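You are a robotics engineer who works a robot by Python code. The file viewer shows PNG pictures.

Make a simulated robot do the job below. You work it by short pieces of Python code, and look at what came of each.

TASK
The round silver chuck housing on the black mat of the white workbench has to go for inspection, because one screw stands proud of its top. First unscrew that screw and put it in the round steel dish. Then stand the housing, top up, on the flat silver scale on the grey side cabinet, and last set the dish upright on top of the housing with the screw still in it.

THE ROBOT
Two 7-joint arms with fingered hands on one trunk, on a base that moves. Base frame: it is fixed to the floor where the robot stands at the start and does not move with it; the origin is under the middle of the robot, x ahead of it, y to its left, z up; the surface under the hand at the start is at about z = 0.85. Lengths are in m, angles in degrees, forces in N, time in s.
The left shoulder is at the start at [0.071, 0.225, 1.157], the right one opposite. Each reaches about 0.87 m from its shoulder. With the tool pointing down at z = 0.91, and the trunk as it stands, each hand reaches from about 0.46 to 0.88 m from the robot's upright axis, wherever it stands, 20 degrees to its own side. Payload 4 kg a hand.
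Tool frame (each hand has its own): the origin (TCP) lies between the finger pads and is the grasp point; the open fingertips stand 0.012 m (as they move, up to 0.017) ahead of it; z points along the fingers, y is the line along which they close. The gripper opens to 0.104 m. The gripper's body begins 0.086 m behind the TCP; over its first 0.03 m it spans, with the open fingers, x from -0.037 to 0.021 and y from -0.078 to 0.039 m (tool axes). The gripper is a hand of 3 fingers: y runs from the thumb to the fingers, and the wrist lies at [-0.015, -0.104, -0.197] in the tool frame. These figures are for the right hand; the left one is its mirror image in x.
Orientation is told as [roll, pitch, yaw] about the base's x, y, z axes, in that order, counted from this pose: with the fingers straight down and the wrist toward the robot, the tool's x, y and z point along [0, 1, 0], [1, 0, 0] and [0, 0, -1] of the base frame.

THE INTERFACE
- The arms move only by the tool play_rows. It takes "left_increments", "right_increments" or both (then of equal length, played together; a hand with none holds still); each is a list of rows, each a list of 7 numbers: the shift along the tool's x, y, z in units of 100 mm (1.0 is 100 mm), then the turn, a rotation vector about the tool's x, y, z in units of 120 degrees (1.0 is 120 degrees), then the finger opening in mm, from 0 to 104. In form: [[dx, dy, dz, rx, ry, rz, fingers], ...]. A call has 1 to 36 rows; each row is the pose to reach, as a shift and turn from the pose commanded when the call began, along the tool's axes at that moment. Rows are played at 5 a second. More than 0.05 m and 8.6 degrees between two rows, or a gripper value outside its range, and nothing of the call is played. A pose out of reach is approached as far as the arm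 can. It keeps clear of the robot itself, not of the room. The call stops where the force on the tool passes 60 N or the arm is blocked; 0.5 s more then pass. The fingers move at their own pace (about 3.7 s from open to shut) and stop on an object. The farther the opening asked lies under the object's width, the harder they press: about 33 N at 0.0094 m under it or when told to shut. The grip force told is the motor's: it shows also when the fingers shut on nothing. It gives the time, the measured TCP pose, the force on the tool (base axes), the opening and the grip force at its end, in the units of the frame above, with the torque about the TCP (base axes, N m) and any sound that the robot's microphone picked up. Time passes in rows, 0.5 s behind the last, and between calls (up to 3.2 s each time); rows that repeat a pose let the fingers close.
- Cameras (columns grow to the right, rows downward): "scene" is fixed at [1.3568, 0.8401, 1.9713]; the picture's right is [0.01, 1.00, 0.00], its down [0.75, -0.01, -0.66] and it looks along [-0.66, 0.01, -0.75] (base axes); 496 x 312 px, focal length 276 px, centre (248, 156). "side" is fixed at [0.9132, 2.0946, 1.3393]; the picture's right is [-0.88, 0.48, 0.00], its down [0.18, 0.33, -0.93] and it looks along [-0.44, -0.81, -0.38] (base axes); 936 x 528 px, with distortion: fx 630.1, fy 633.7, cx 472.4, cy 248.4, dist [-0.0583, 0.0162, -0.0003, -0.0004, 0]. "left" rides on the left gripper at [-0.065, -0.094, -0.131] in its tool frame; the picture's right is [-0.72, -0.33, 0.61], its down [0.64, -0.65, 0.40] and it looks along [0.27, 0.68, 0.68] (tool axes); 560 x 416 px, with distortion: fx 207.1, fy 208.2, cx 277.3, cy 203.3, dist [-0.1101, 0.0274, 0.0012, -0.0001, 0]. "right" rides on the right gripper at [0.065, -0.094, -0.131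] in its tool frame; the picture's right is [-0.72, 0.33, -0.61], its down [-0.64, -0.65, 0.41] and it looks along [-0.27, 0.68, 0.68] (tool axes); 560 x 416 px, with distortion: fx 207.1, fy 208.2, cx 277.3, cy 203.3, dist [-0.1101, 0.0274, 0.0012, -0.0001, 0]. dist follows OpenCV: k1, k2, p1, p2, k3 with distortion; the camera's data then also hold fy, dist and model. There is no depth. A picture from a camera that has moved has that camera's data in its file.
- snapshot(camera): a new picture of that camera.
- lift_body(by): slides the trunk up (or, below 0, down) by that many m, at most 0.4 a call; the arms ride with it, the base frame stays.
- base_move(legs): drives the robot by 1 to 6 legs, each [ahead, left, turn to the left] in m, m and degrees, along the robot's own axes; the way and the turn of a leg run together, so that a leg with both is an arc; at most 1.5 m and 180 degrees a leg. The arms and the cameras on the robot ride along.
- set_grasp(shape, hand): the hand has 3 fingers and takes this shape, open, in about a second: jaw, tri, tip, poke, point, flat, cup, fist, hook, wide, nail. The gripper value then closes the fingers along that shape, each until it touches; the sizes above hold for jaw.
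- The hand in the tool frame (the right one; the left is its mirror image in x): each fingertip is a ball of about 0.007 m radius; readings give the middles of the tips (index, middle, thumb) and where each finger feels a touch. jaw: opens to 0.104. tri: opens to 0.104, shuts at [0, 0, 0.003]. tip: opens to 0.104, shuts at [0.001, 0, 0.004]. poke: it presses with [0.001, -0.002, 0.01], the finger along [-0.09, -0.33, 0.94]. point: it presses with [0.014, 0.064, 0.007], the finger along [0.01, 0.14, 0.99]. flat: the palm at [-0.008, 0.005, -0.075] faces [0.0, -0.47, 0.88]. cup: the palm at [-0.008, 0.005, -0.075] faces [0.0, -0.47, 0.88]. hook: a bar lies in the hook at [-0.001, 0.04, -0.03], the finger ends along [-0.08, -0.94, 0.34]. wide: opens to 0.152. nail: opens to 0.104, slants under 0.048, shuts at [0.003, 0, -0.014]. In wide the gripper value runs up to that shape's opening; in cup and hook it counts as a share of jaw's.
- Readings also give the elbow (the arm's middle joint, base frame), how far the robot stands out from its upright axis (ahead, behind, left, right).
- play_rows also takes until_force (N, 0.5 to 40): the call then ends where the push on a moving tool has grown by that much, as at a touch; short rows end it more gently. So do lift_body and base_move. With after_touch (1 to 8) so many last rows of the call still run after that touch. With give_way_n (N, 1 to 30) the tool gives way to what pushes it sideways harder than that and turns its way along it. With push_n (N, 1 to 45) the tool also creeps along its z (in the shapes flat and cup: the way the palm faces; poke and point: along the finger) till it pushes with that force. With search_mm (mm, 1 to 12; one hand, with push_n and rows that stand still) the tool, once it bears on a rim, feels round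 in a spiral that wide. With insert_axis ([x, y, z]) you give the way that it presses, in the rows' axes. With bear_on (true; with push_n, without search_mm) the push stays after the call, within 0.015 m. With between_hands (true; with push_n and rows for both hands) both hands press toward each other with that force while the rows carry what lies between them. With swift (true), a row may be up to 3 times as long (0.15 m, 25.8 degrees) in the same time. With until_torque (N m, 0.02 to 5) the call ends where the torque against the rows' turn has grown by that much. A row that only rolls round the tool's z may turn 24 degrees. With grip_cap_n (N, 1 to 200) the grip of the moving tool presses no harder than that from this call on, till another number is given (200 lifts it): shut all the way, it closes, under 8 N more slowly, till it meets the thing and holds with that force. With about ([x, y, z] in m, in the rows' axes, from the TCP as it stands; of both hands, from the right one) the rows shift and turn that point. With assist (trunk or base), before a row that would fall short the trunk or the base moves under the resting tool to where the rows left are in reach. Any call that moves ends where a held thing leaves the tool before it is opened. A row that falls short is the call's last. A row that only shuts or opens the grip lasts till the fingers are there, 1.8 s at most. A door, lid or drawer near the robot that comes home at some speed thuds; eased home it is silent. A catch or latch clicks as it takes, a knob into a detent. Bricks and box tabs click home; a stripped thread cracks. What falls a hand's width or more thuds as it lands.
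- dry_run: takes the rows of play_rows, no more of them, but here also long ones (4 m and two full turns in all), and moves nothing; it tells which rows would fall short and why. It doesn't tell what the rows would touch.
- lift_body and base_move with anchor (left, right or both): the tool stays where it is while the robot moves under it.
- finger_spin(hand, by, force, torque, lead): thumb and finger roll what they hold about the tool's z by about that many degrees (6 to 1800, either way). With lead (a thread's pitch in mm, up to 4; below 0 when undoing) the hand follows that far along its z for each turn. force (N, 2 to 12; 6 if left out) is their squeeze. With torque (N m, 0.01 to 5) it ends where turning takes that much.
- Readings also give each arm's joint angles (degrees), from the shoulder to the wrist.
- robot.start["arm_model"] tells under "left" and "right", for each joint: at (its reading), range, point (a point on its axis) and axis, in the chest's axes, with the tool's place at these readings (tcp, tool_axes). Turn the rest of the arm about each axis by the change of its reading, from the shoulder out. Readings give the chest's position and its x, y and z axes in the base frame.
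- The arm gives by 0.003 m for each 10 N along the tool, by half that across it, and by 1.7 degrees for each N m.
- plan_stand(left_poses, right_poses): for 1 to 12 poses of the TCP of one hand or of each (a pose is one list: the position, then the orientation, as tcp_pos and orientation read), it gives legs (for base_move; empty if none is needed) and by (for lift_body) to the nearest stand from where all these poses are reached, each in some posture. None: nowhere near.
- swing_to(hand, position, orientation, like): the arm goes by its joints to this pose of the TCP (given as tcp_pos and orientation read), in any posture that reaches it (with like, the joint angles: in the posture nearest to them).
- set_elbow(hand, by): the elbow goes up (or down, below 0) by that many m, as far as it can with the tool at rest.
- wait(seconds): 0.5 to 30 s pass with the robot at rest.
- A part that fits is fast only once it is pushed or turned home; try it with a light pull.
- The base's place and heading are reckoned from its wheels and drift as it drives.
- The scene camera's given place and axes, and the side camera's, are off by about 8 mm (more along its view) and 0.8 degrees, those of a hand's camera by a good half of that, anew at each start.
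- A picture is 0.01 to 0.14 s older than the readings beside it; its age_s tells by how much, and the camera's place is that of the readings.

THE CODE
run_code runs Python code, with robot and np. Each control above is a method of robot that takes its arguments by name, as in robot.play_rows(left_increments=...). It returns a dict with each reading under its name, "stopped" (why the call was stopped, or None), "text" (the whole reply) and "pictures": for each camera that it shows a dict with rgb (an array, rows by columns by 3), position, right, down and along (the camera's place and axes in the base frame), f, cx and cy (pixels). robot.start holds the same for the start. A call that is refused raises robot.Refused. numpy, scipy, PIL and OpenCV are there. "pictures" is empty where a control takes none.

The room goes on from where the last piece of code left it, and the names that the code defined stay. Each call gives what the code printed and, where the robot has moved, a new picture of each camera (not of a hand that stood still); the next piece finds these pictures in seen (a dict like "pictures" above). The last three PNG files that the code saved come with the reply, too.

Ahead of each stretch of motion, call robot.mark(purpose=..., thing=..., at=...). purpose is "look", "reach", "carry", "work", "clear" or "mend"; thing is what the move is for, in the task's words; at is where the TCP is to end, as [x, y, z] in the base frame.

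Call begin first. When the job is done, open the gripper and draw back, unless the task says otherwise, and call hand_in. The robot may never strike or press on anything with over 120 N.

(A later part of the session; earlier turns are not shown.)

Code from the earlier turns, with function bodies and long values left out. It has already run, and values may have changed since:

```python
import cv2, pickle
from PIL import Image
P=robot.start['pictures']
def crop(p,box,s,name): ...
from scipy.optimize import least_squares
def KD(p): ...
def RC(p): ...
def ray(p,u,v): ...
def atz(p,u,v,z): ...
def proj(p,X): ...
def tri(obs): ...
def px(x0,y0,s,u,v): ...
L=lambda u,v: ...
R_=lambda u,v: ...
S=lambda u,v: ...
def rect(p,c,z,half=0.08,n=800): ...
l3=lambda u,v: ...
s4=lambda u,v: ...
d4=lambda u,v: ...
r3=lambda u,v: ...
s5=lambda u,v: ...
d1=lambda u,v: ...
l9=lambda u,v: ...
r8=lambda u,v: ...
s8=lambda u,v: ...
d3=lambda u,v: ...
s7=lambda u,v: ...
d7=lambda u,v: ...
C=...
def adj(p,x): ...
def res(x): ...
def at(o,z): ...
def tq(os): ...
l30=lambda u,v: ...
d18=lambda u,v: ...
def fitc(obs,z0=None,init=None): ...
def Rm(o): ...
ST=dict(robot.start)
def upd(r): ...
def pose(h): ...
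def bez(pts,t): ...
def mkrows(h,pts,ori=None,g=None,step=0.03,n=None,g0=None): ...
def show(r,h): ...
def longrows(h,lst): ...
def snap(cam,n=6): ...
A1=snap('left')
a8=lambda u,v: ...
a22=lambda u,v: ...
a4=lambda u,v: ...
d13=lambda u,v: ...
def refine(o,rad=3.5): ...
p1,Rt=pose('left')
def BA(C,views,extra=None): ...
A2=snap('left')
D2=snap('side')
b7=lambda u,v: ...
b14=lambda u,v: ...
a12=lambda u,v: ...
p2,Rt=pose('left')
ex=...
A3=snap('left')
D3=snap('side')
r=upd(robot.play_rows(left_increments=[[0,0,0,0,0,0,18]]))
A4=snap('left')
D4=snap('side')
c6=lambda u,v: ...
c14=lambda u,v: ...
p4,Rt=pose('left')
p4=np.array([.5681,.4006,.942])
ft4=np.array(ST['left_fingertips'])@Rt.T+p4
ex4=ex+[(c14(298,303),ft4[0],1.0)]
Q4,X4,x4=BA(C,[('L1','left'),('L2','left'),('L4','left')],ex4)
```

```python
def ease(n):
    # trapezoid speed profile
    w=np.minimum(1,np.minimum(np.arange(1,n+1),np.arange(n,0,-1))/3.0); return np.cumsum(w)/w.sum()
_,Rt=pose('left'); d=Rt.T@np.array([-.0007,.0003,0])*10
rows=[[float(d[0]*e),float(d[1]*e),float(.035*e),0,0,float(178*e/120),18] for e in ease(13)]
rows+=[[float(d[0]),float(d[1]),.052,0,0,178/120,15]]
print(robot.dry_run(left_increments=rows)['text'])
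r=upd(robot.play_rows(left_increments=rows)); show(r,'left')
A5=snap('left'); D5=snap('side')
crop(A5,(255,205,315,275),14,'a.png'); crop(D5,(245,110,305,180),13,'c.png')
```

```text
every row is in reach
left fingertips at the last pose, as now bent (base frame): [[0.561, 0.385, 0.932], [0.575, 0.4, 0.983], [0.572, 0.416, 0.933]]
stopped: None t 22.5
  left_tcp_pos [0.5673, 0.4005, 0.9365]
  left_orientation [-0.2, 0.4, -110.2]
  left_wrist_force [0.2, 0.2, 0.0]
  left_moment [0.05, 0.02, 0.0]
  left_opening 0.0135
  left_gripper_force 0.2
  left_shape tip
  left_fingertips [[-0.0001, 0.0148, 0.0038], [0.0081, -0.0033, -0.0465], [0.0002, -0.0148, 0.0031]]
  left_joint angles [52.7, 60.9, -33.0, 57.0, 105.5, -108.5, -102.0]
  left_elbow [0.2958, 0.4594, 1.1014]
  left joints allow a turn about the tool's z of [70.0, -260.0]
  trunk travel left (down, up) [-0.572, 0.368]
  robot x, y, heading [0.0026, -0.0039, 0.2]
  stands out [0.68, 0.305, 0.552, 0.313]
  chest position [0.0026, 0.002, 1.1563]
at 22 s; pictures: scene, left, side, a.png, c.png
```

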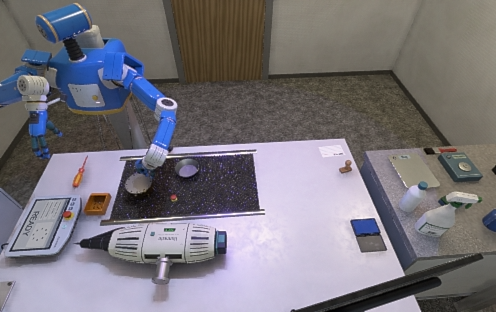

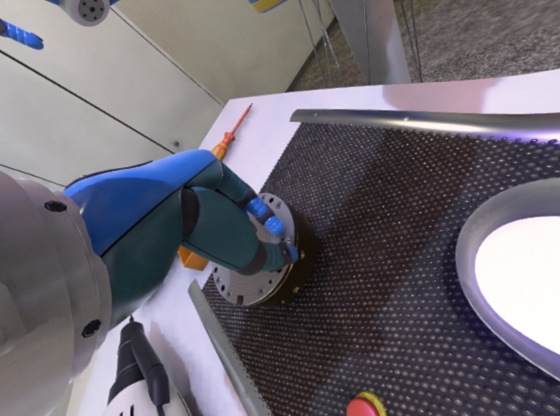

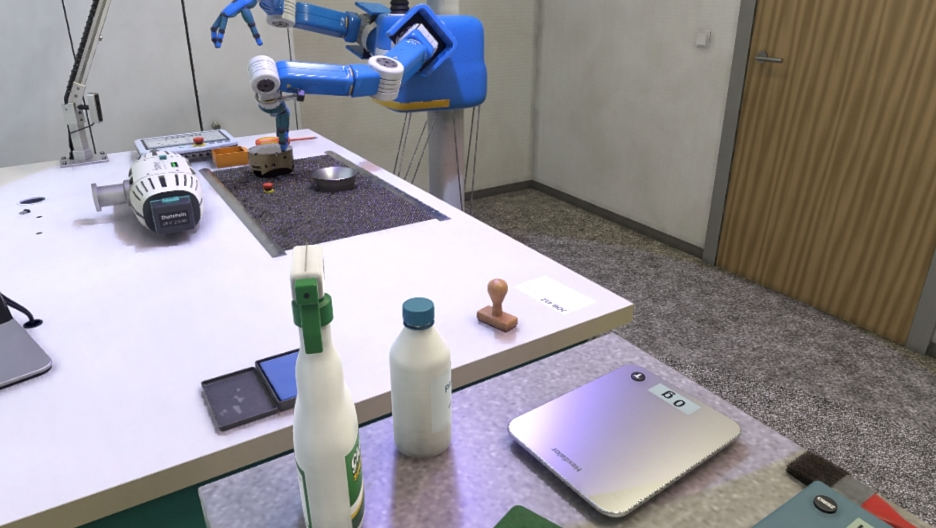

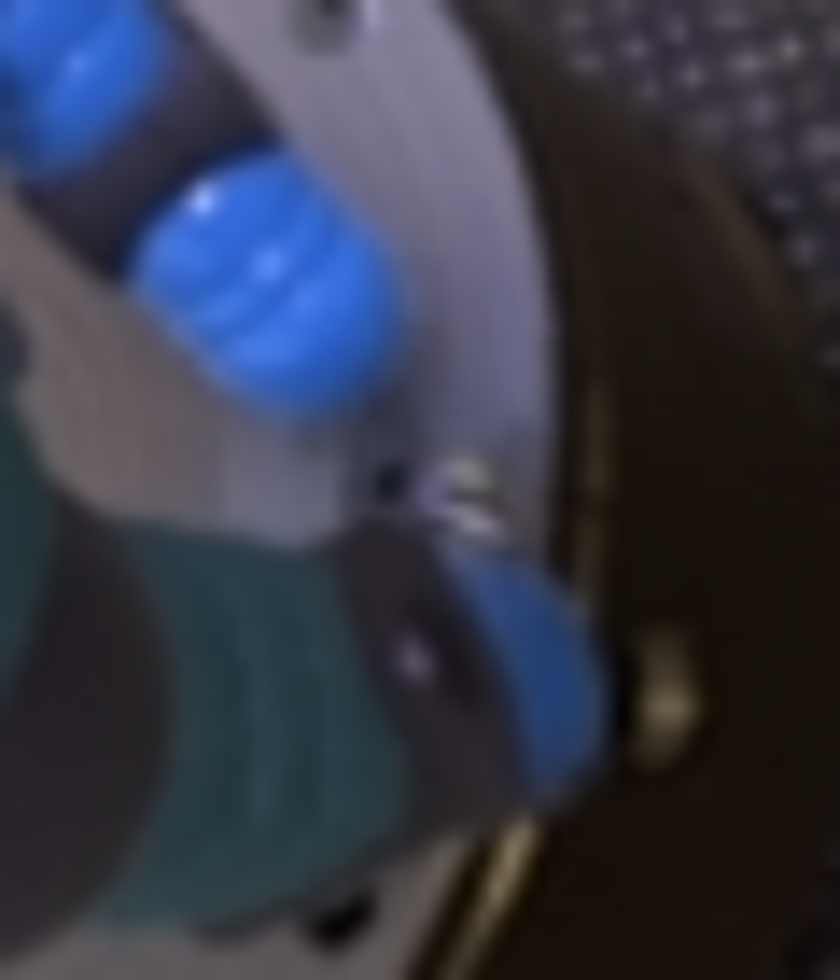

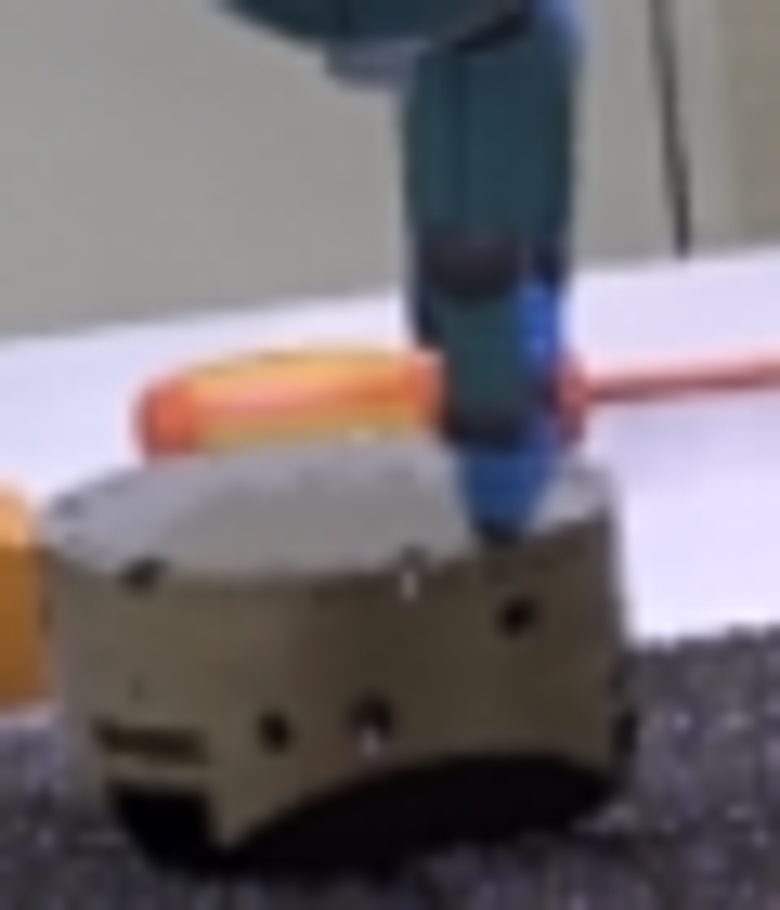

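```python
r=upd(robot.play_rows(left_increments=[[0,0,.008,0,0,0,0]]*5,grip_cap_n=8)); show(r,'left')
A5=snap('left')
crop(A5,(255,205,315,275),14,'a.png')
```

```text
stopped: None t 24.6
  left_tcp_pos [0.5663, 0.4011, 0.9382]
  left_orientation [-0.1, 0.5, -110.1]
  left_wrist_force [0.8, 0.2, 4.3]
  left_mean force [0.35, 0.08, 3.08]
  left_moment [0.0, -0.01, 0.02]
  left_opening 0.0046
  left_gripper_force 5.0
  left_shape tip
  left_fingertips [[-0.0018, 0.0086, 0.0026], [0.0084, -0.003, -0.0584], [0.0001, -0.0069, 0.0027]]
  left_touch [[-0.0006, 0.0042, 0.0063], None, [0.0004, -0.0036, 0.0056]]
  left_joint angles [52.8, 60.8, -32.9, 56.8, 105.4, -108.5, -102.0]
  left_elbow [0.2958, 0.4594, 1.1014]
  left joints allow a turn about the tool's z of [70.0, -260.0]
  trunk travel left (down, up) [-0.572, 0.368]
  robot x, y, heading [0.0026, -0.0039, 0.2]
  stands out [0.679, 0.305, 0.551, 0.313]
  chest position [0.0027, 0.0015, 1.1553]
at 25 s; pictures: scene, left, side, a.png
```

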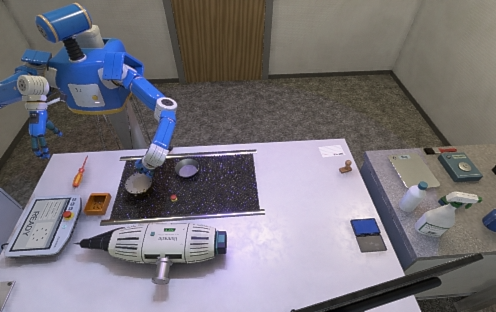

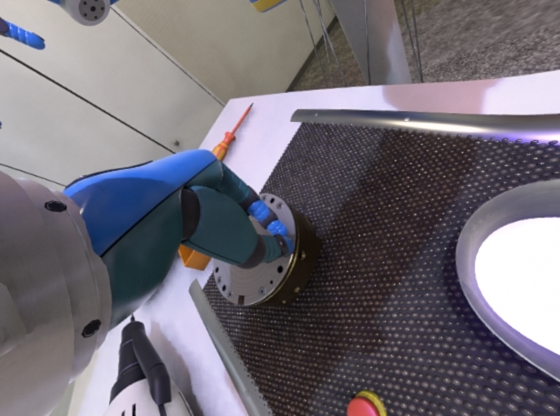

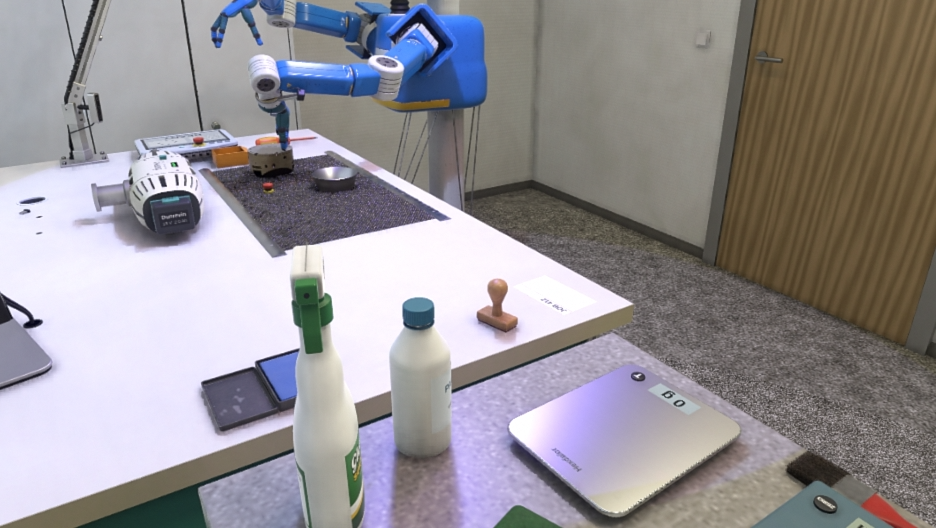

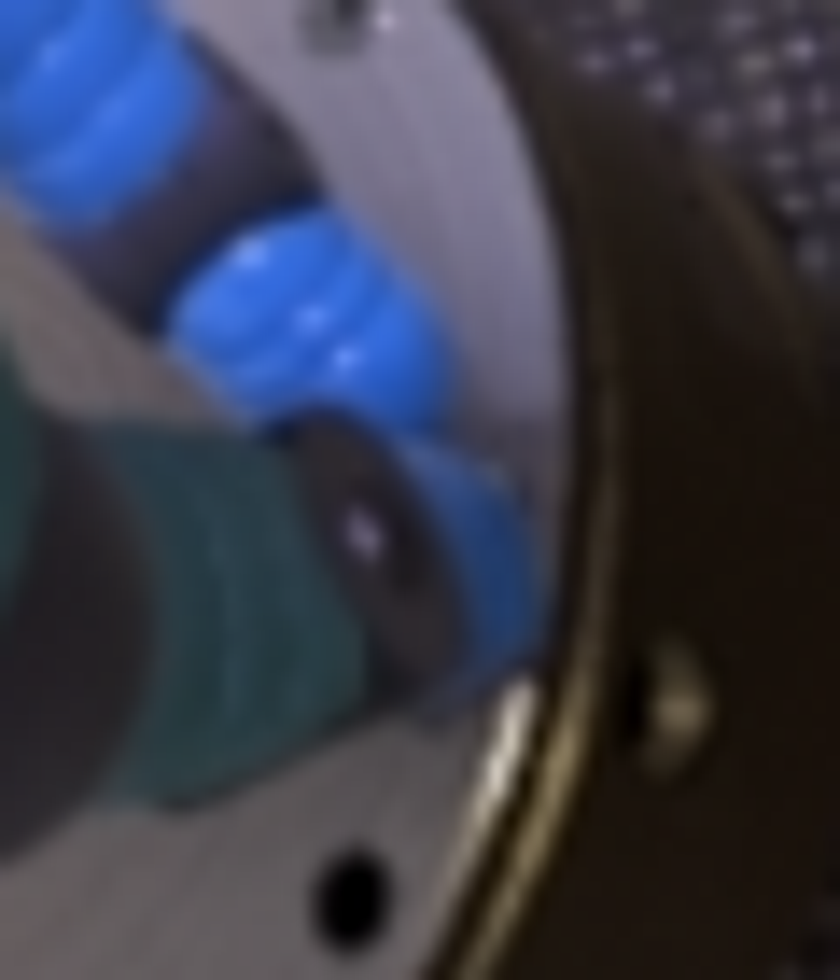

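```python
robot.mark(purpose='work',thing='screw that stands proud of the chuck housing',at=[0.567,0.400,0.937])
def brief(r,h='left'):
    p,Rt=pose(h); t=r.get(h+'_touch')
    print(r['stopped'],r['time_s'],p,r[h+'_orientation'],'F',r[h+'_wrist_force'],r.get(h+'_mean force'),'M',r[h+'_moment'],'op',r[h+'_opening'],r[h+'_gripper_force'],'\n  tips',r[h+'_fingertips'],'\n  touch',t,[None if q is None else (p+Rt@q).round(4).tolist() for q in t] if t else '', {k:v for k,v in r.items() if 'sound' in k or 'hear' in k})
rows=[[0,0,0,0,0,float(-176*e/120),0] for e in ease(16)]
r=upd(robot.play_rows(left_increments=rows)); brief(r)
A5=snap('left')
crop(A5,(255,205,315,275),14,'a.png')
```

```text
None 28.3 [0.5674 0.4011 0.9401] [-0.1, -0.8, 65.8] F [-0.2, 0.8, 5.9] None M [0.03, 0.01, 0.01] op 0.0001 8.0 
  tips [[-0.0007, 0.0056, 0.0041], [0.0079, -0.0031, -0.0559], [0.0021, -0.0013, 0.0009]] 
  touch [None, None, [0.0007, 0.0004, 0.0056]] [None, None, [0.567, 0.4018, 0.9345]] {}
at 28 s; pictures: scene, left, side, a.png
```

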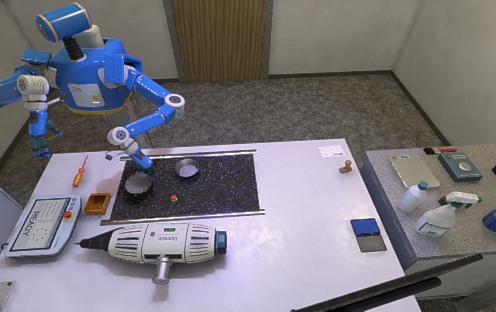

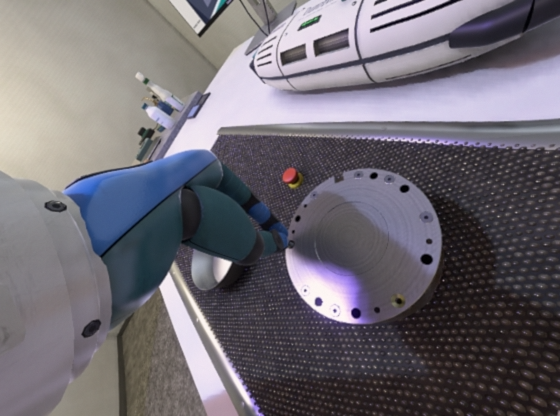

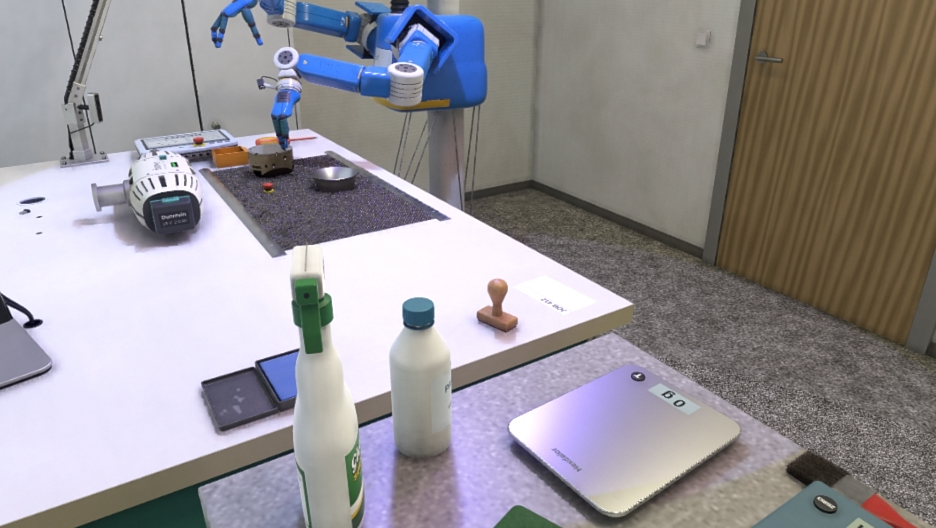

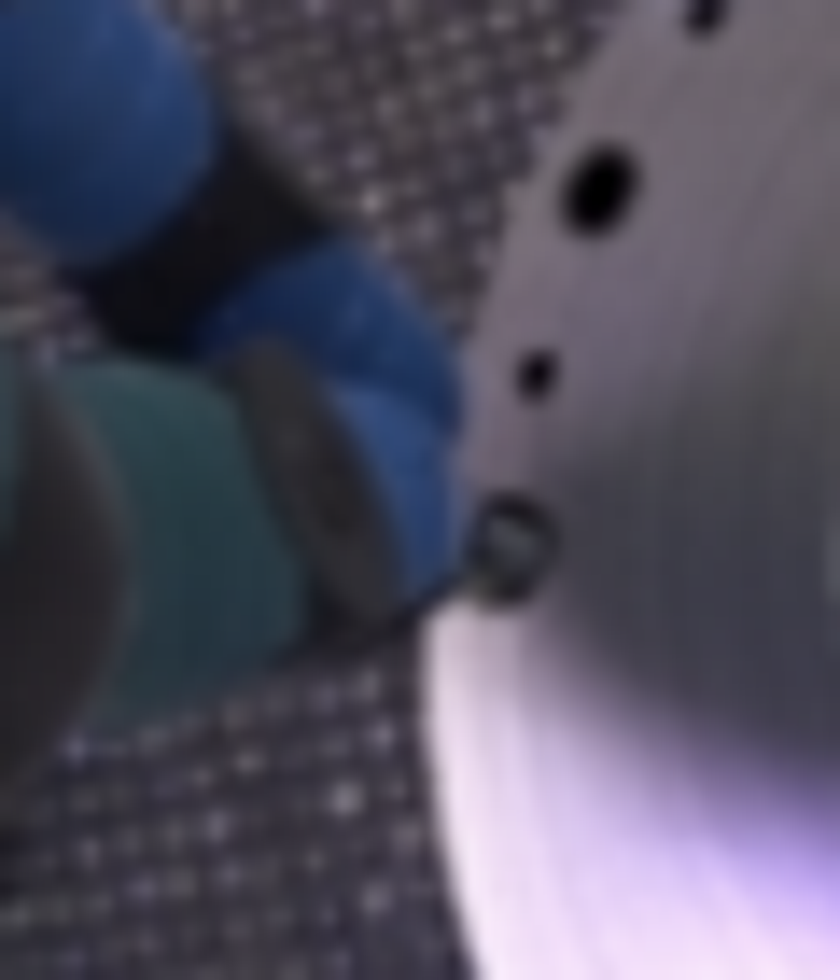

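```python
H=np.array([X4['h%d'%k] for k in range(1,9)]); HR=np.array([3,3,3,3,3,3,1.6,1.6])*1e-3
yL=x4[12:18]
def calL(p):
    M=RC(p).T@RC(P['left']); return adj(p,np.r_[M@yL[:3],M@yL[3:]])
def blob(g,u,v,rad):
    yy,xx=np.mgrid[0:g.shape[0],0:g.shape[1]]
    for it in range(6):
        d=np.hypot(xx-u,yy-v); ring=g[(d>rad)&(d<rad+1.2)]
        bg=np.median(ring); mn=g[d<rad].min(); w=np.clip((bg-g)/(bg-mn+1e-6)-.25,0,.5)*(d<rad)
        if w.sum()==0: return None
        u,v=(w*xx).sum()/w.sum(),(w*yy).sum()/w.sum()
    return u,v,mn/bg,ring.std()/bg
def pnp(p,verbose=False):
    q=calL(p); g=p['rgb'].astype(float).mean(2); ob=[]
    for X,rr_ in zip(H,HR):
        u,v=proj(q,X)[0]; rad=rr_/np.dot(X-q['position'],q['along'])*207+1.3
        b=blob(g,u,v,rad)
        if b and b[2]<.6 and b[3]<.2 and np.hypot(b[0]-u,b[1]-v)<5: ob.append((X,b[:2]))
    def res(x):
        qq=adj(q,x); return np.r_[np.concatenate([(proj(qq,X)[0]-uv)/.12 for X,uv in ob]),x[:3]/.003,x[3:]/np.radians(.12)]
    s=least_squares(res,np.zeros(6),loss='soft_l1',x_scale=.01)
    if verbose: print(len(ob),s.x[:3],np.degrees(s.x[3:]),np.abs(s.fun[:-6]).max()*.12)
    return adj(q,s.x)
# TCP in camera axes
pp,Rt=np.array(robot.start['left_tcp_pos']),Rm(robot.start['left_orientation'])
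Tc=np.mean([RC(pnp(a))@(np.array(t)-pnp(a)['position']) for a,t in[(A1,p1),(A2,p2),(A4,p4)]],0)
def tcp_from(q): return q['position']+RC(q).T@Tc
for a,t in[(A1,p1),(A2,p2),(A3,[.5675,.4001,.9425]),(A4,p4),(A5,[0.5674,0.4011,0.9401])]:
    q=pnp(a,True); print(tcp_from(q),t)
q=pnp(A5); print('hole',atz(q,*px(255,205,14,508,550),.9241))
q=pnp(A4); print('hole',atz(q,*px(255,205,14,503,555),.9241))
```

```text
8 [ 0.0018 -0.0006 -0.0003] [-0.0202 -0.0169 -0.1054] 0.17694173735714003
[0.5711 0.4001 0.976 ] [0.5706 0.4    0.9753]
5 [ 0.0013  0.0011 -0.0003] [0.0413 0.0424 0.0712] 0.11919883187445635
[0.5683 0.4005 0.939 ] [0.5679 0.4006 0.9391]
8 [-0.0004 -0.0007 -0.0006] [-0.119   0.0761  0.0278] 0.22280607254907636
[0.5677 0.3996 0.9419] [0.5675, 0.4001, 0.9425]
8 [ 0.0009 -0.0001  0.001 ] [-0.0598  0.0258  0.0053] 0.2327455122185711
[0.5677 0.3998 0.9414] [0.5681 0.4006 0.942 ]
7 [ 0.0001 -0.0006  0.0002] [-0.0187  0.0261  0.0236] 0.13229413498112308
[0.5667 0.4005 0.9398] [0.5674, 0.4011, 0.9401]
hole [0.5668 0.3995 0.9241]
hole [0.5671 0.4    0.9241]
at 28 s; pictures: none, as the robot has not moved
```

```python
robot.mark(purpose='mend',thing='screw that stands proud of the chuck housing',at=[0.567,0.400,0.936])
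rows=[[0,0,-.025,0,0,0,16]]*3+[[0,0,-.025,0,0,float(176*e/120),16] for e in ease(11)]+[[0,0,.018,0,0,176/120,16]]
r=upd(robot.play_rows(left_increments=rows)); brief(r)
A6=snap('left')
crop(A6,(255,205,315,275),14,'a.png')
q=pnp(A6,True); print(tcp_from(q))
```

```text
None 31.6 [0.5663 0.4    0.9368] [-0.3, 0.0, -110.0] F [0.3, -0.7, 3.0] None M [-0.03, 0.05, -0.02] op 0.0181 0.1 
  tips [[-0.0007, 0.0152, 0.0038], [0.009, -0.0044, -0.0481], [-0.0003, -0.0158, 0.0031]] 
  touch [[-0.0031, 0.0171, 0.0122], None, None] [[0.5575, 0.385, 0.9246], None, None] {}
4 [0.0024 0.     0.0001] [-0.0328 -0.0748 -0.0019] 0.04729154935864699
[0.5665 0.4    0.936 ]
at 32 s; pictures: scene, left, side, a.png
```

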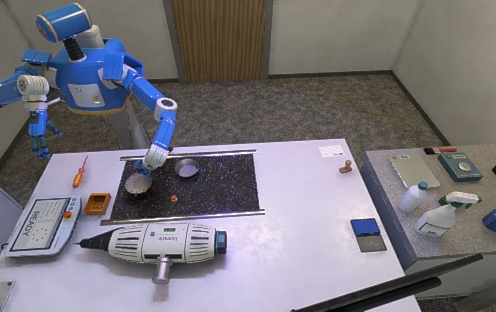

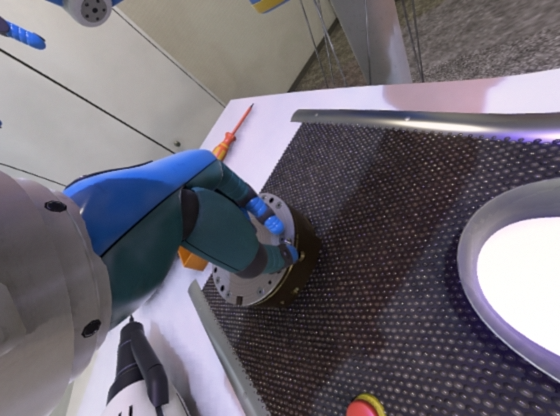

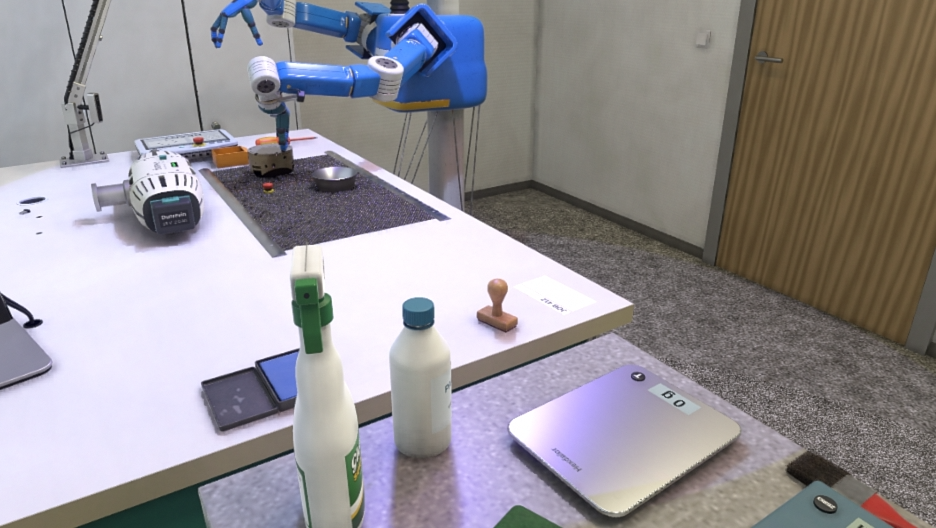

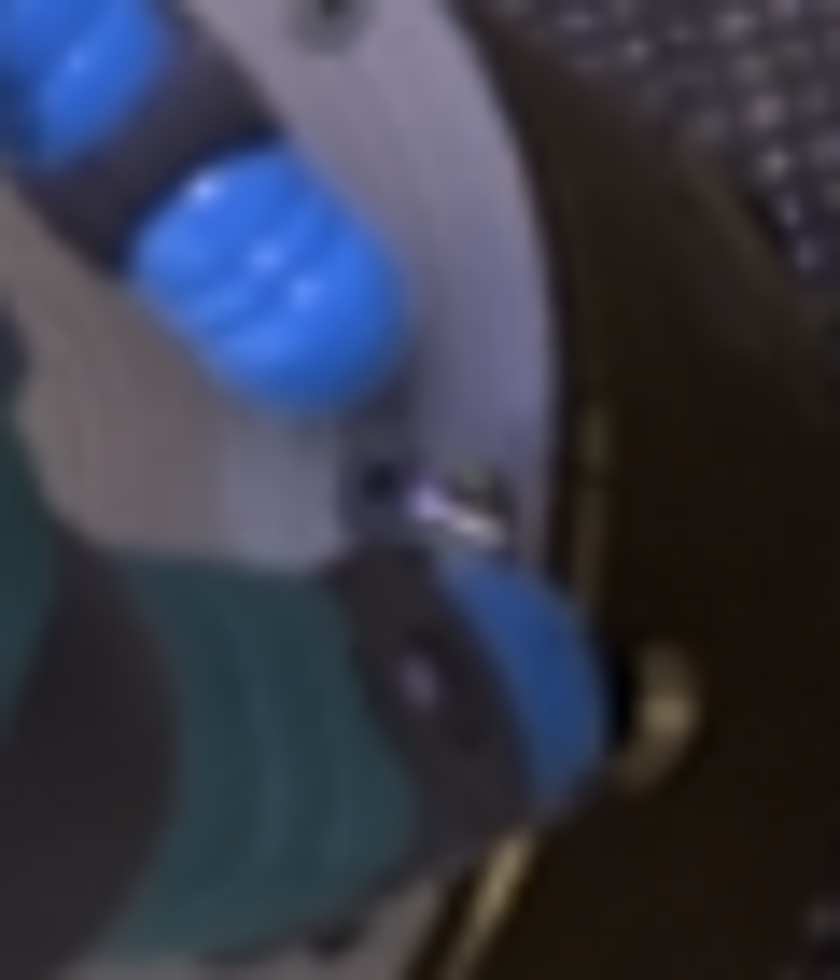

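```python
r=upd(robot.play_rows(left_increments=[[0,0,0,0,0,0,4]]*4,grip_cap_n=3)); brief(r)
```

```text
None 33.2 [0.5662 0.4    0.9365] [-0.3, 0.1, -110.0] F [-0.1, -0.6, 4.7] [-0.15, -0.9, 3.48] M [-0.01, 0.02, 0.0] op 0.0072 3.4 
  tips [[-0.0008, 0.0097, 0.0042], [0.0091, -0.0043, -0.0534], [0.0005, -0.0116, 0.0029]] 
  touch [[-0.0027, 0.0067, 0.0091], None, [-0.0003, -0.0044, 0.0041]] [[0.5613, 0.3947, 0.9274], None, [0.5674, 0.4043, 0.9324]] {}
at 33 s; pictures: scene, left, side
```

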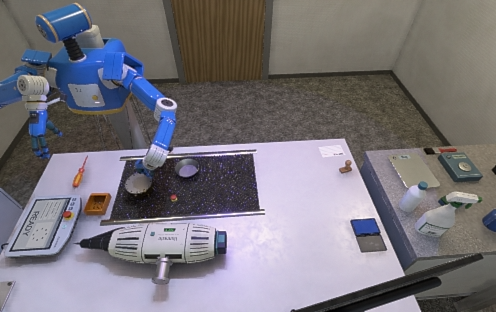

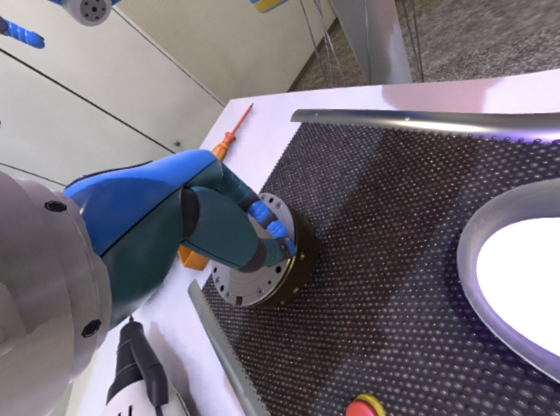

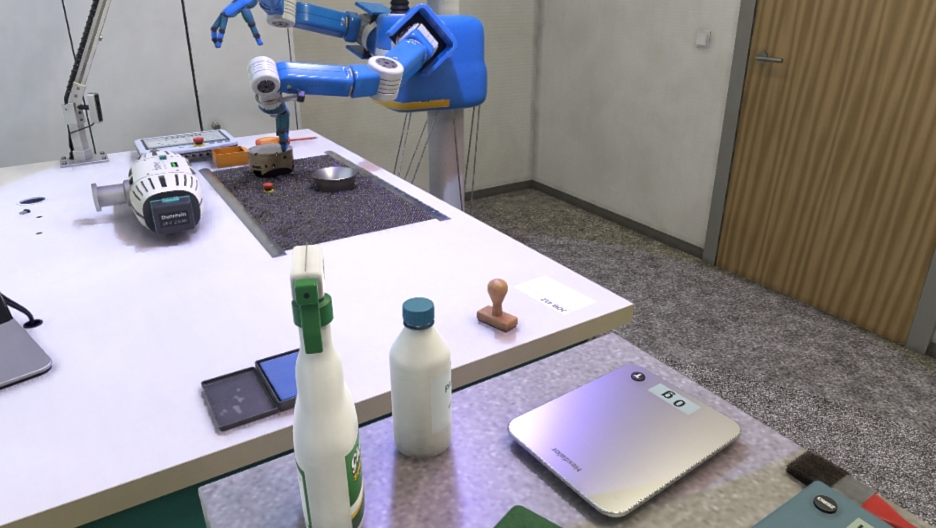

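```python
robot.mark(purpose='work',thing='screw that stands proud of the chuck housing',at=[0.567,0.400,0.937])
rows=[[0,0,0,0,0,float(-176*e/120),4] for e in ease(14)]
r=upd(robot.play_rows(left_increments=rows)); brief(r)
A5=snap('left'); q=pnp(A5,True); print(tcp_from(q))
crop(A5,(255,205,315,275),14,'a.png')
```

```text
None 36.4 [0.566  0.4001 0.936 ] [-0.1, -0.5, 66.3] F [0.7, 0.2, 3.7] None M [0.0, -0.03, -0.05] op 0.0072 3.2 
  tips [[-0.0008, 0.0097, 0.0042], [0.0091, -0.0043, -0.0534], [-0.0003, -0.0108, 0.0022]] 
  touch [[-0.0018, 0.0072, 0.0076], None, [0.0004, -0.005, 0.0047]] [[0.5706, 0.406, 0.9285], None, [0.5636, 0.3957, 0.9313]] {}
6 [ 0.     -0.0006  0.0015] [ 0.0173  0.0031 -0.1445] 0.08786038448488398
[0.5672 0.3998 0.9353]
at 36 s; pictures: scene, left, side, a.png
```

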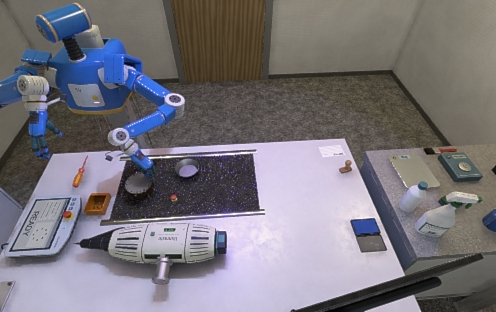

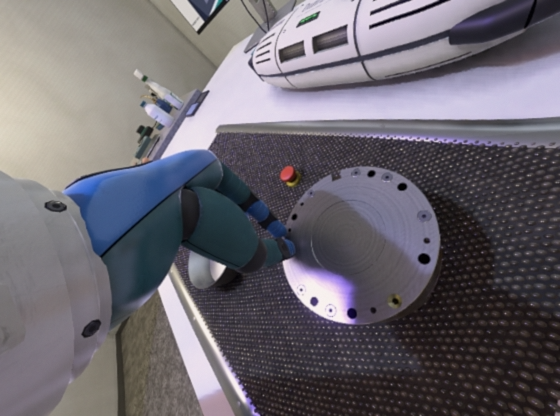

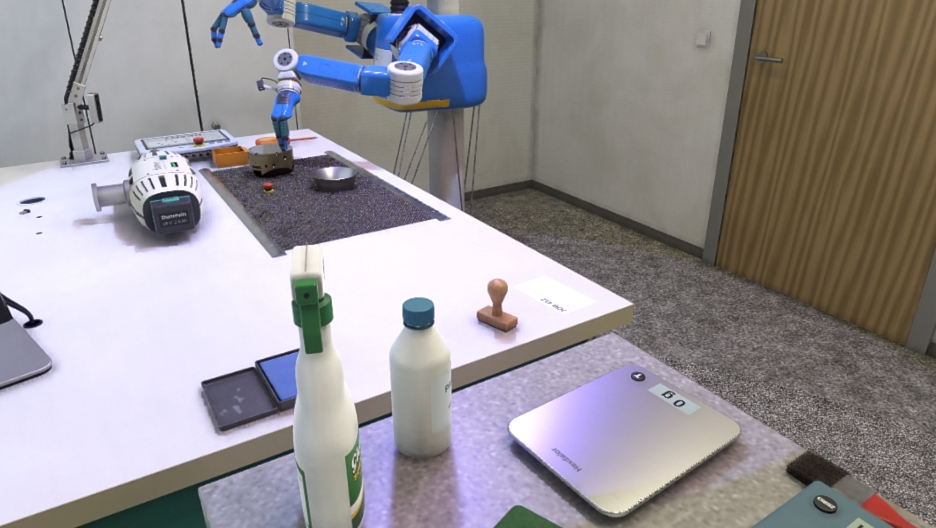

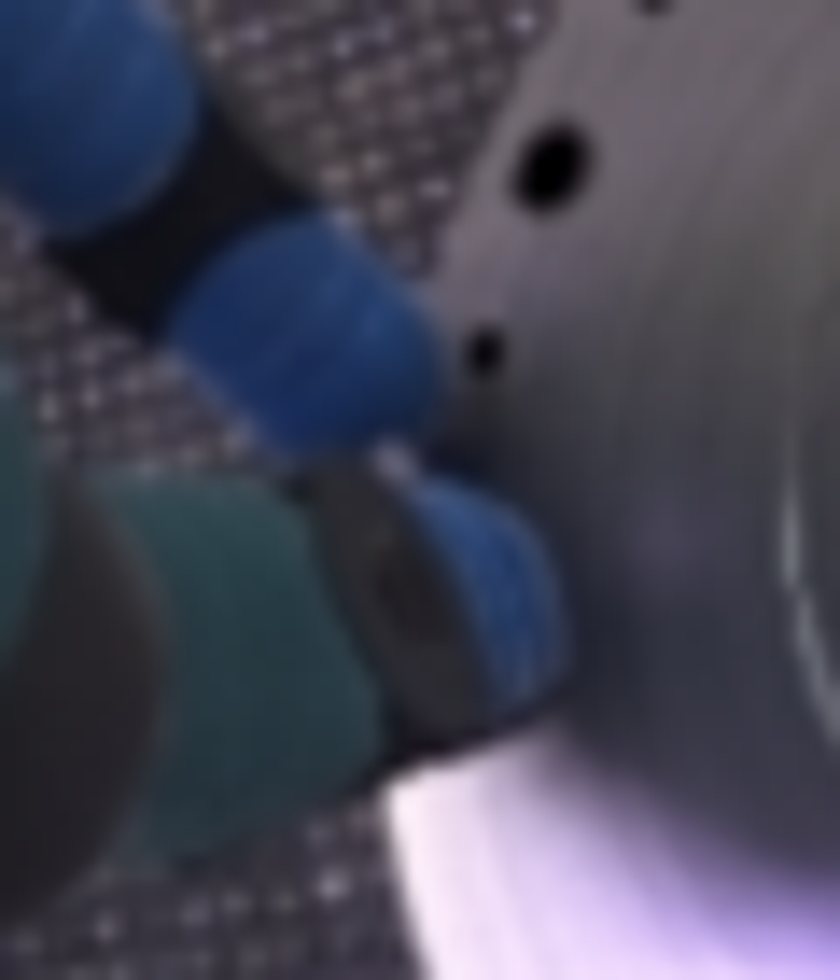

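```python
r=upd(robot.play_rows(left_increments=[[0,0,-.037,0,0,0,4]]*3)); brief(r)
A5=snap('left'); q=pnp(A5,True); print(tcp_from(q))
crop(A5,(255,205,315,275),14,'a.png')
```

```text
None 37.0 [0.5664 0.4    0.9384] [0.3, -0.4, 66.1] F [0.5, -0.5, 0.3] [0.27, -0.33, -0.59] M [-0.04, 0.0, 0.0] op 0.0072 2.9 
  tips [[-0.0008, 0.0097, 0.0042], [0.0091, -0.0043, -0.0534], [-0.0003, -0.0108, 0.0022]] 
  touch [[-0.0001, 0.0033, 0.0061], None, [-0.0004, -0.0044, 0.0064]] [[0.5678, 0.403, 0.9323], None, [0.565, 0.3959, 0.932]] {}
6 [ 0.0006 -0.0011  0.0005] [ 0.0196  0.0634 -0.0303] 0.12088394323535569
[0.5672 0.3997 0.9374]
at 37 s; pictures: scene, side, a.png
```

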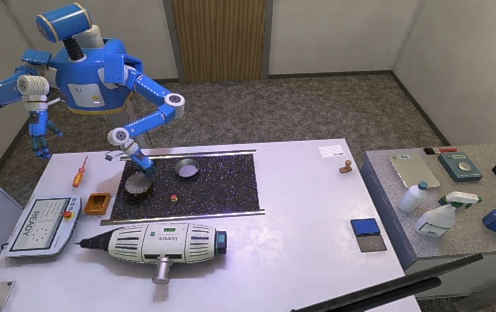

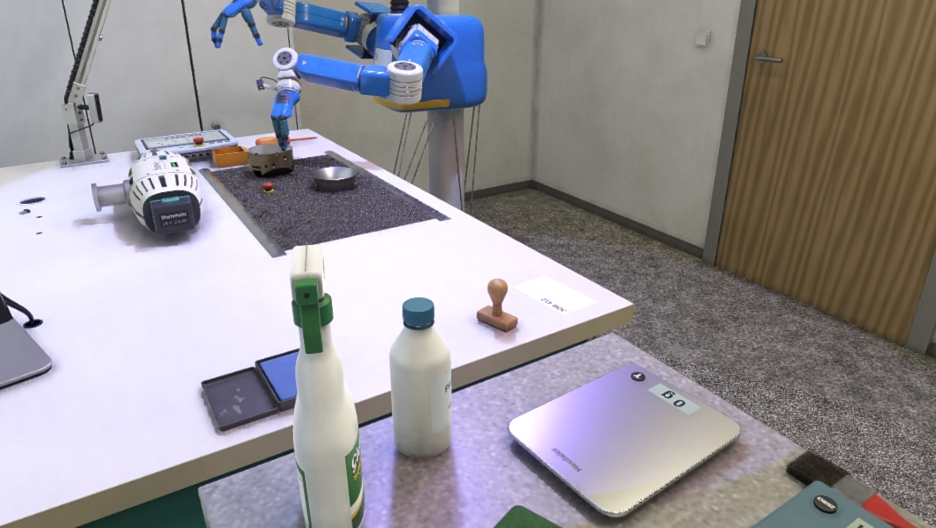

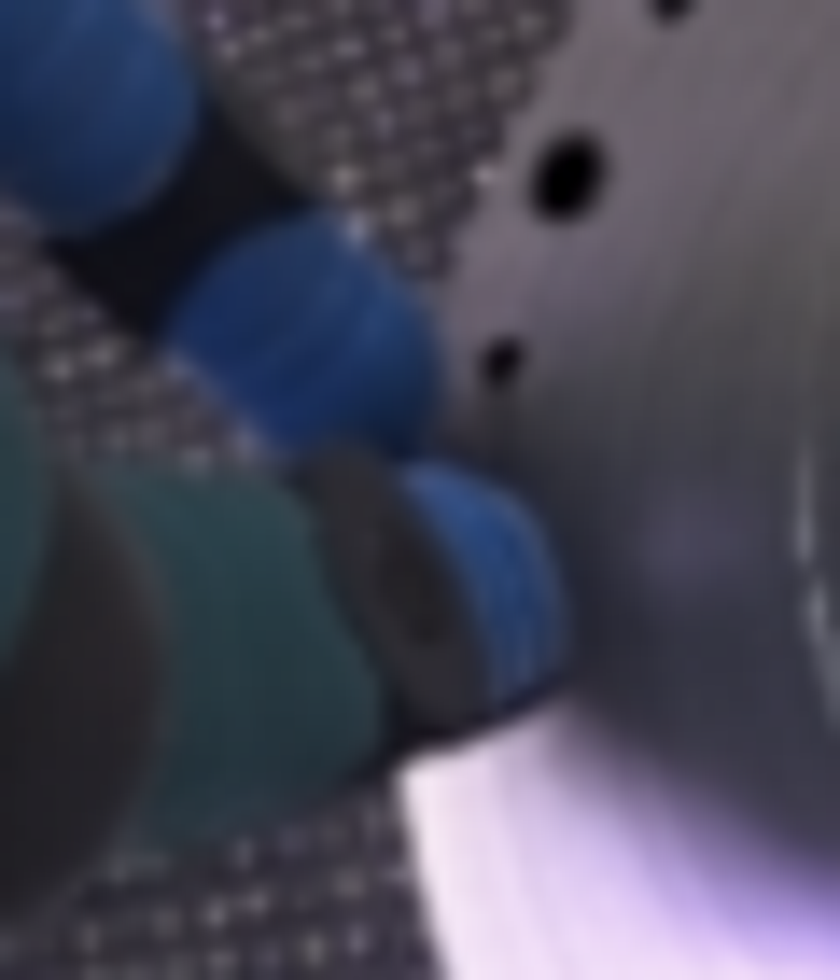

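```python
rows=[[0,0,0,0,0,0,16]]+[[0,0,0,0,0,float(176*e/120),16] for e in ease(11)]+[[0,0,.033,0,0,176/120,16]]
r=upd(robot.play_rows(left_increments=rows)); brief(r)
A7=snap('left')
def cmp(lst,name='a.png',box=(272,228,298,252),s=20):
    ims=[np.array(Image.fromarray(a['rgb']).crop(box).resize(((box[2]-box[0])*s,(box[3]-box[1])*s),Image.BICUBIC)) for a in lst]
    Image.fromarray(np.clip(np.hstack(ims)*1.6,0,255).astype(np.uint8)).save(name)
cmp([A6,A7])
def headz(a,u,v):
    q=pnp(a); g=a['rgb'].astype(float).mean(2)
    big=cv2.resize(g[220:260,265:305],None,fx=20,fy=20,interpolation=cv2.INTER_CUBIC); big=cv2.GaussianBlur(big,(0,0),8)
    yy,xx=np.mgrid[0:800,0:800]; U=265+(xx+.5)/20-.5; V=220+(yy+.5)/20-.5
    m=np.where(np.hypot(U-u,V-v)<1.6,big,1e9); i=np.unravel_index(m.argmin(),m.shape); u,v=U[i],V[i]
    zs=np.arange(.925,.945,.00005); uv=proj(q,np.c_[np.full(len(zs),.5667),np.full(len(zs),.3999),zs]); d=np.hypot(*(uv-[u,v]).T)
    return round(u,2),round(v,2),round(zs[d.argmin()],5),round(d.min(),2),tcp_from(q)
for a,(u,v) in[(A2,(430,513)),(A4,(418,527)),(A6,(380,482)),(A7,(380,482))]: print(headz(a,*px(255,205,14,u,v)))
```

```text
None 40.7 [0.5671 0.3991 0.9357] [0.0, 0.5, -110.1] F [0.1, -0.3, 3.1] None M [-0.04, -0.01, -0.04] op 0.018 0.2 
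  tips [[0.0006, 0.014, 0.0039], [0.0091, -0.0038, -0.0461], [0.0003, -0.0156, 0.0036]] 
  touch [[-0.0032, 0.0156, 0.0123], None, None] [[0.5588, 0.3857, 0.9233], None, None] {}
(np.float64(285.18), np.float64(241.38), np.float64(0.93225), np.float64(0.06), array([0.5683, 0.4005, 0.939 ]))
(np.float64(283.68), np.float64(243.58), np.float64(0.93295), np.float64(1.84), array([0.5677, 0.3998, 0.9414]))
(np.float64(281.68), np.float64(238.92), np.float64(0.9327), np.float64(0.64), array([0.5665, 0.4   , 0.936 ]))
(np.float64(281.68), np.float64(239.62), np.float64(0.93265), np.float64(0.43), array([0.5661, 0.3996, 0.936 ]))
at 41 s; pictures: scene, left, side, a.png
```

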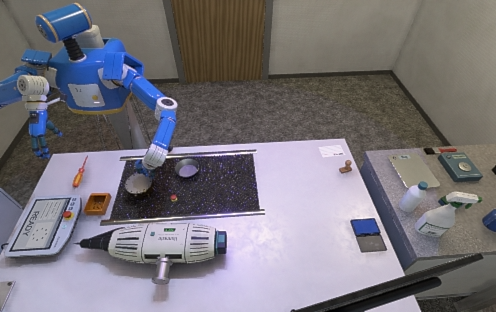

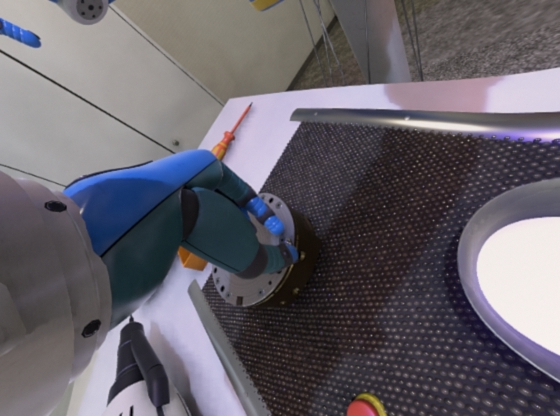

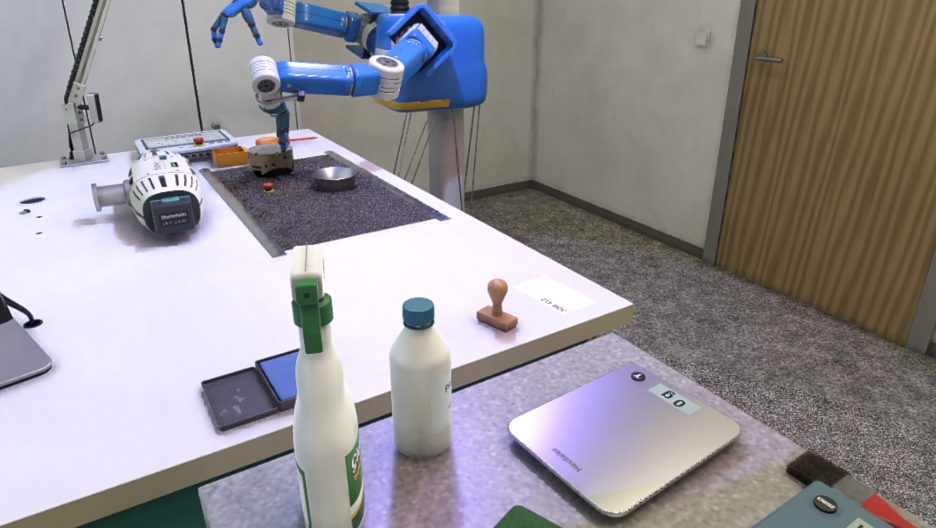

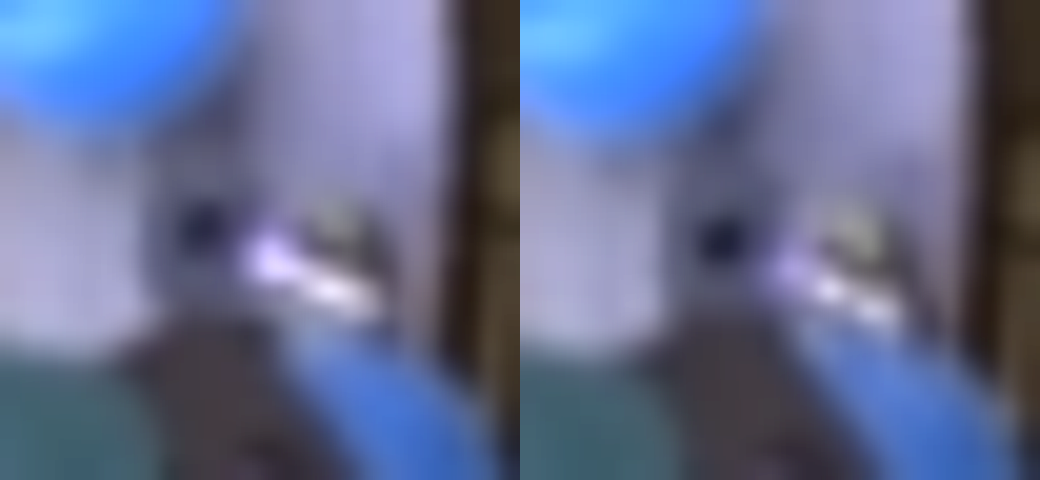

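```python
def turn(lift=.04,cap=3.5,g=4):
    rows=[[0,0,0,0,0,0,g]]*2+[[0,0,0,0,0,float(-176*e/120),g] for e in ease(13)]+[[0,0,-lift,0,0,-176/120,g]]*3
    r=upd(robot.play_rows(left_increments=rows,grip_cap_n=cap)); brief(r); return r
def back(down=.04,dx=0,dy=0):
    _,Rt=pose('left'); d=Rt.T@np.array([dx,dy,0])*10
    rows=[[0,0,0,0,0,0,16]]+[[float(d[0]*e),float(d[1]*e),0,0,0,float(176*e/120),16] for e in ease(11)]+[[float(d[0]),float(d[1]),down,0,0,176/120,16]]
    r=upd(robot.play_rows(left_increments=rows)); brief(r); return r
r=turn()
```

```text
None 44.8 [0.5657 0.402  0.9389] [0.0, -0.3, 66.0] F [0.8, -0.6, 0.8] [0.03, -0.82, 0.79] M [0.02, 0.01, 0.01] op 0.0053 3.4 
  tips [[-0.001, 0.0083, 0.0043], [0.0094, -0.0025, -0.0546], [-0.0005, -0.0092, 0.0033]] 
  touch [[-0.0016, 0.0023, 0.0064], None, [-0.0003, -0.0049, 0.0059]] [[0.5681, 0.4035, 0.9325], None, [0.564, 0.3974, 0.933]] {}
at 45 s; pictures: scene, left, side
```

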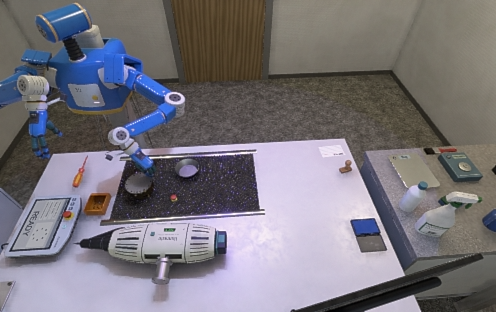

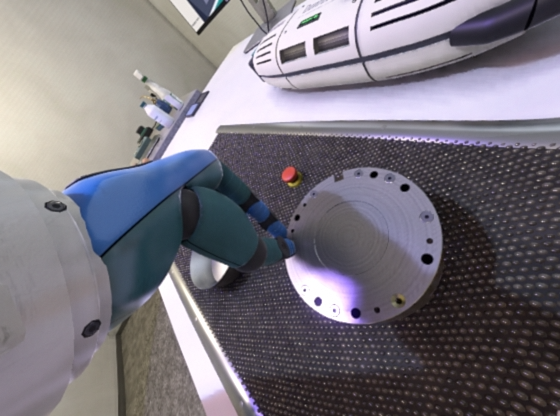

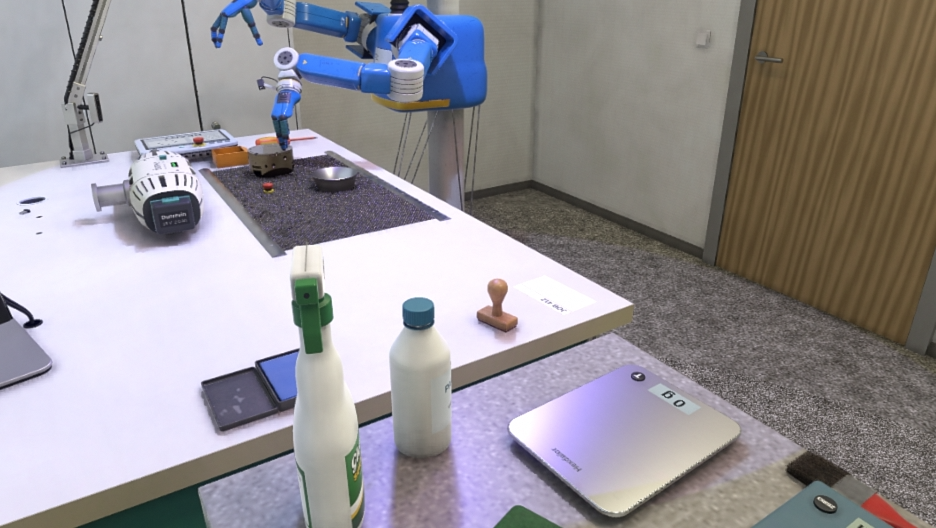

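```python
r=back(.043); A8=snap('left'); cmp([A6,A7,A8]); print(headz(A8,281.5,239.2))
```

```text
None 48.7 [0.5674 0.4009 0.9351] [0.1, 0.4, -110.0] F [-0.7, -0.6, 2.8] None M [-0.05, 0.01, 0.0] op 0.0184 0.1 
  tips [[-0.0008, 0.0138, 0.0035], [0.0072, -0.0027, -0.0468], [-0.0002, -0.0161, 0.0018]] 
  touch [[-0.0038, 0.0154, 0.0117], None, None] [[0.5586, 0.3878, 0.9233], None, None] {}
(np.float64(281.88), np.float64(238.68), np.float64(0.93255), np.float64(0.36), array([0.567 , 0.3999, 0.9357]))
at 49 s; pictures: scene, left, side, a.png
```

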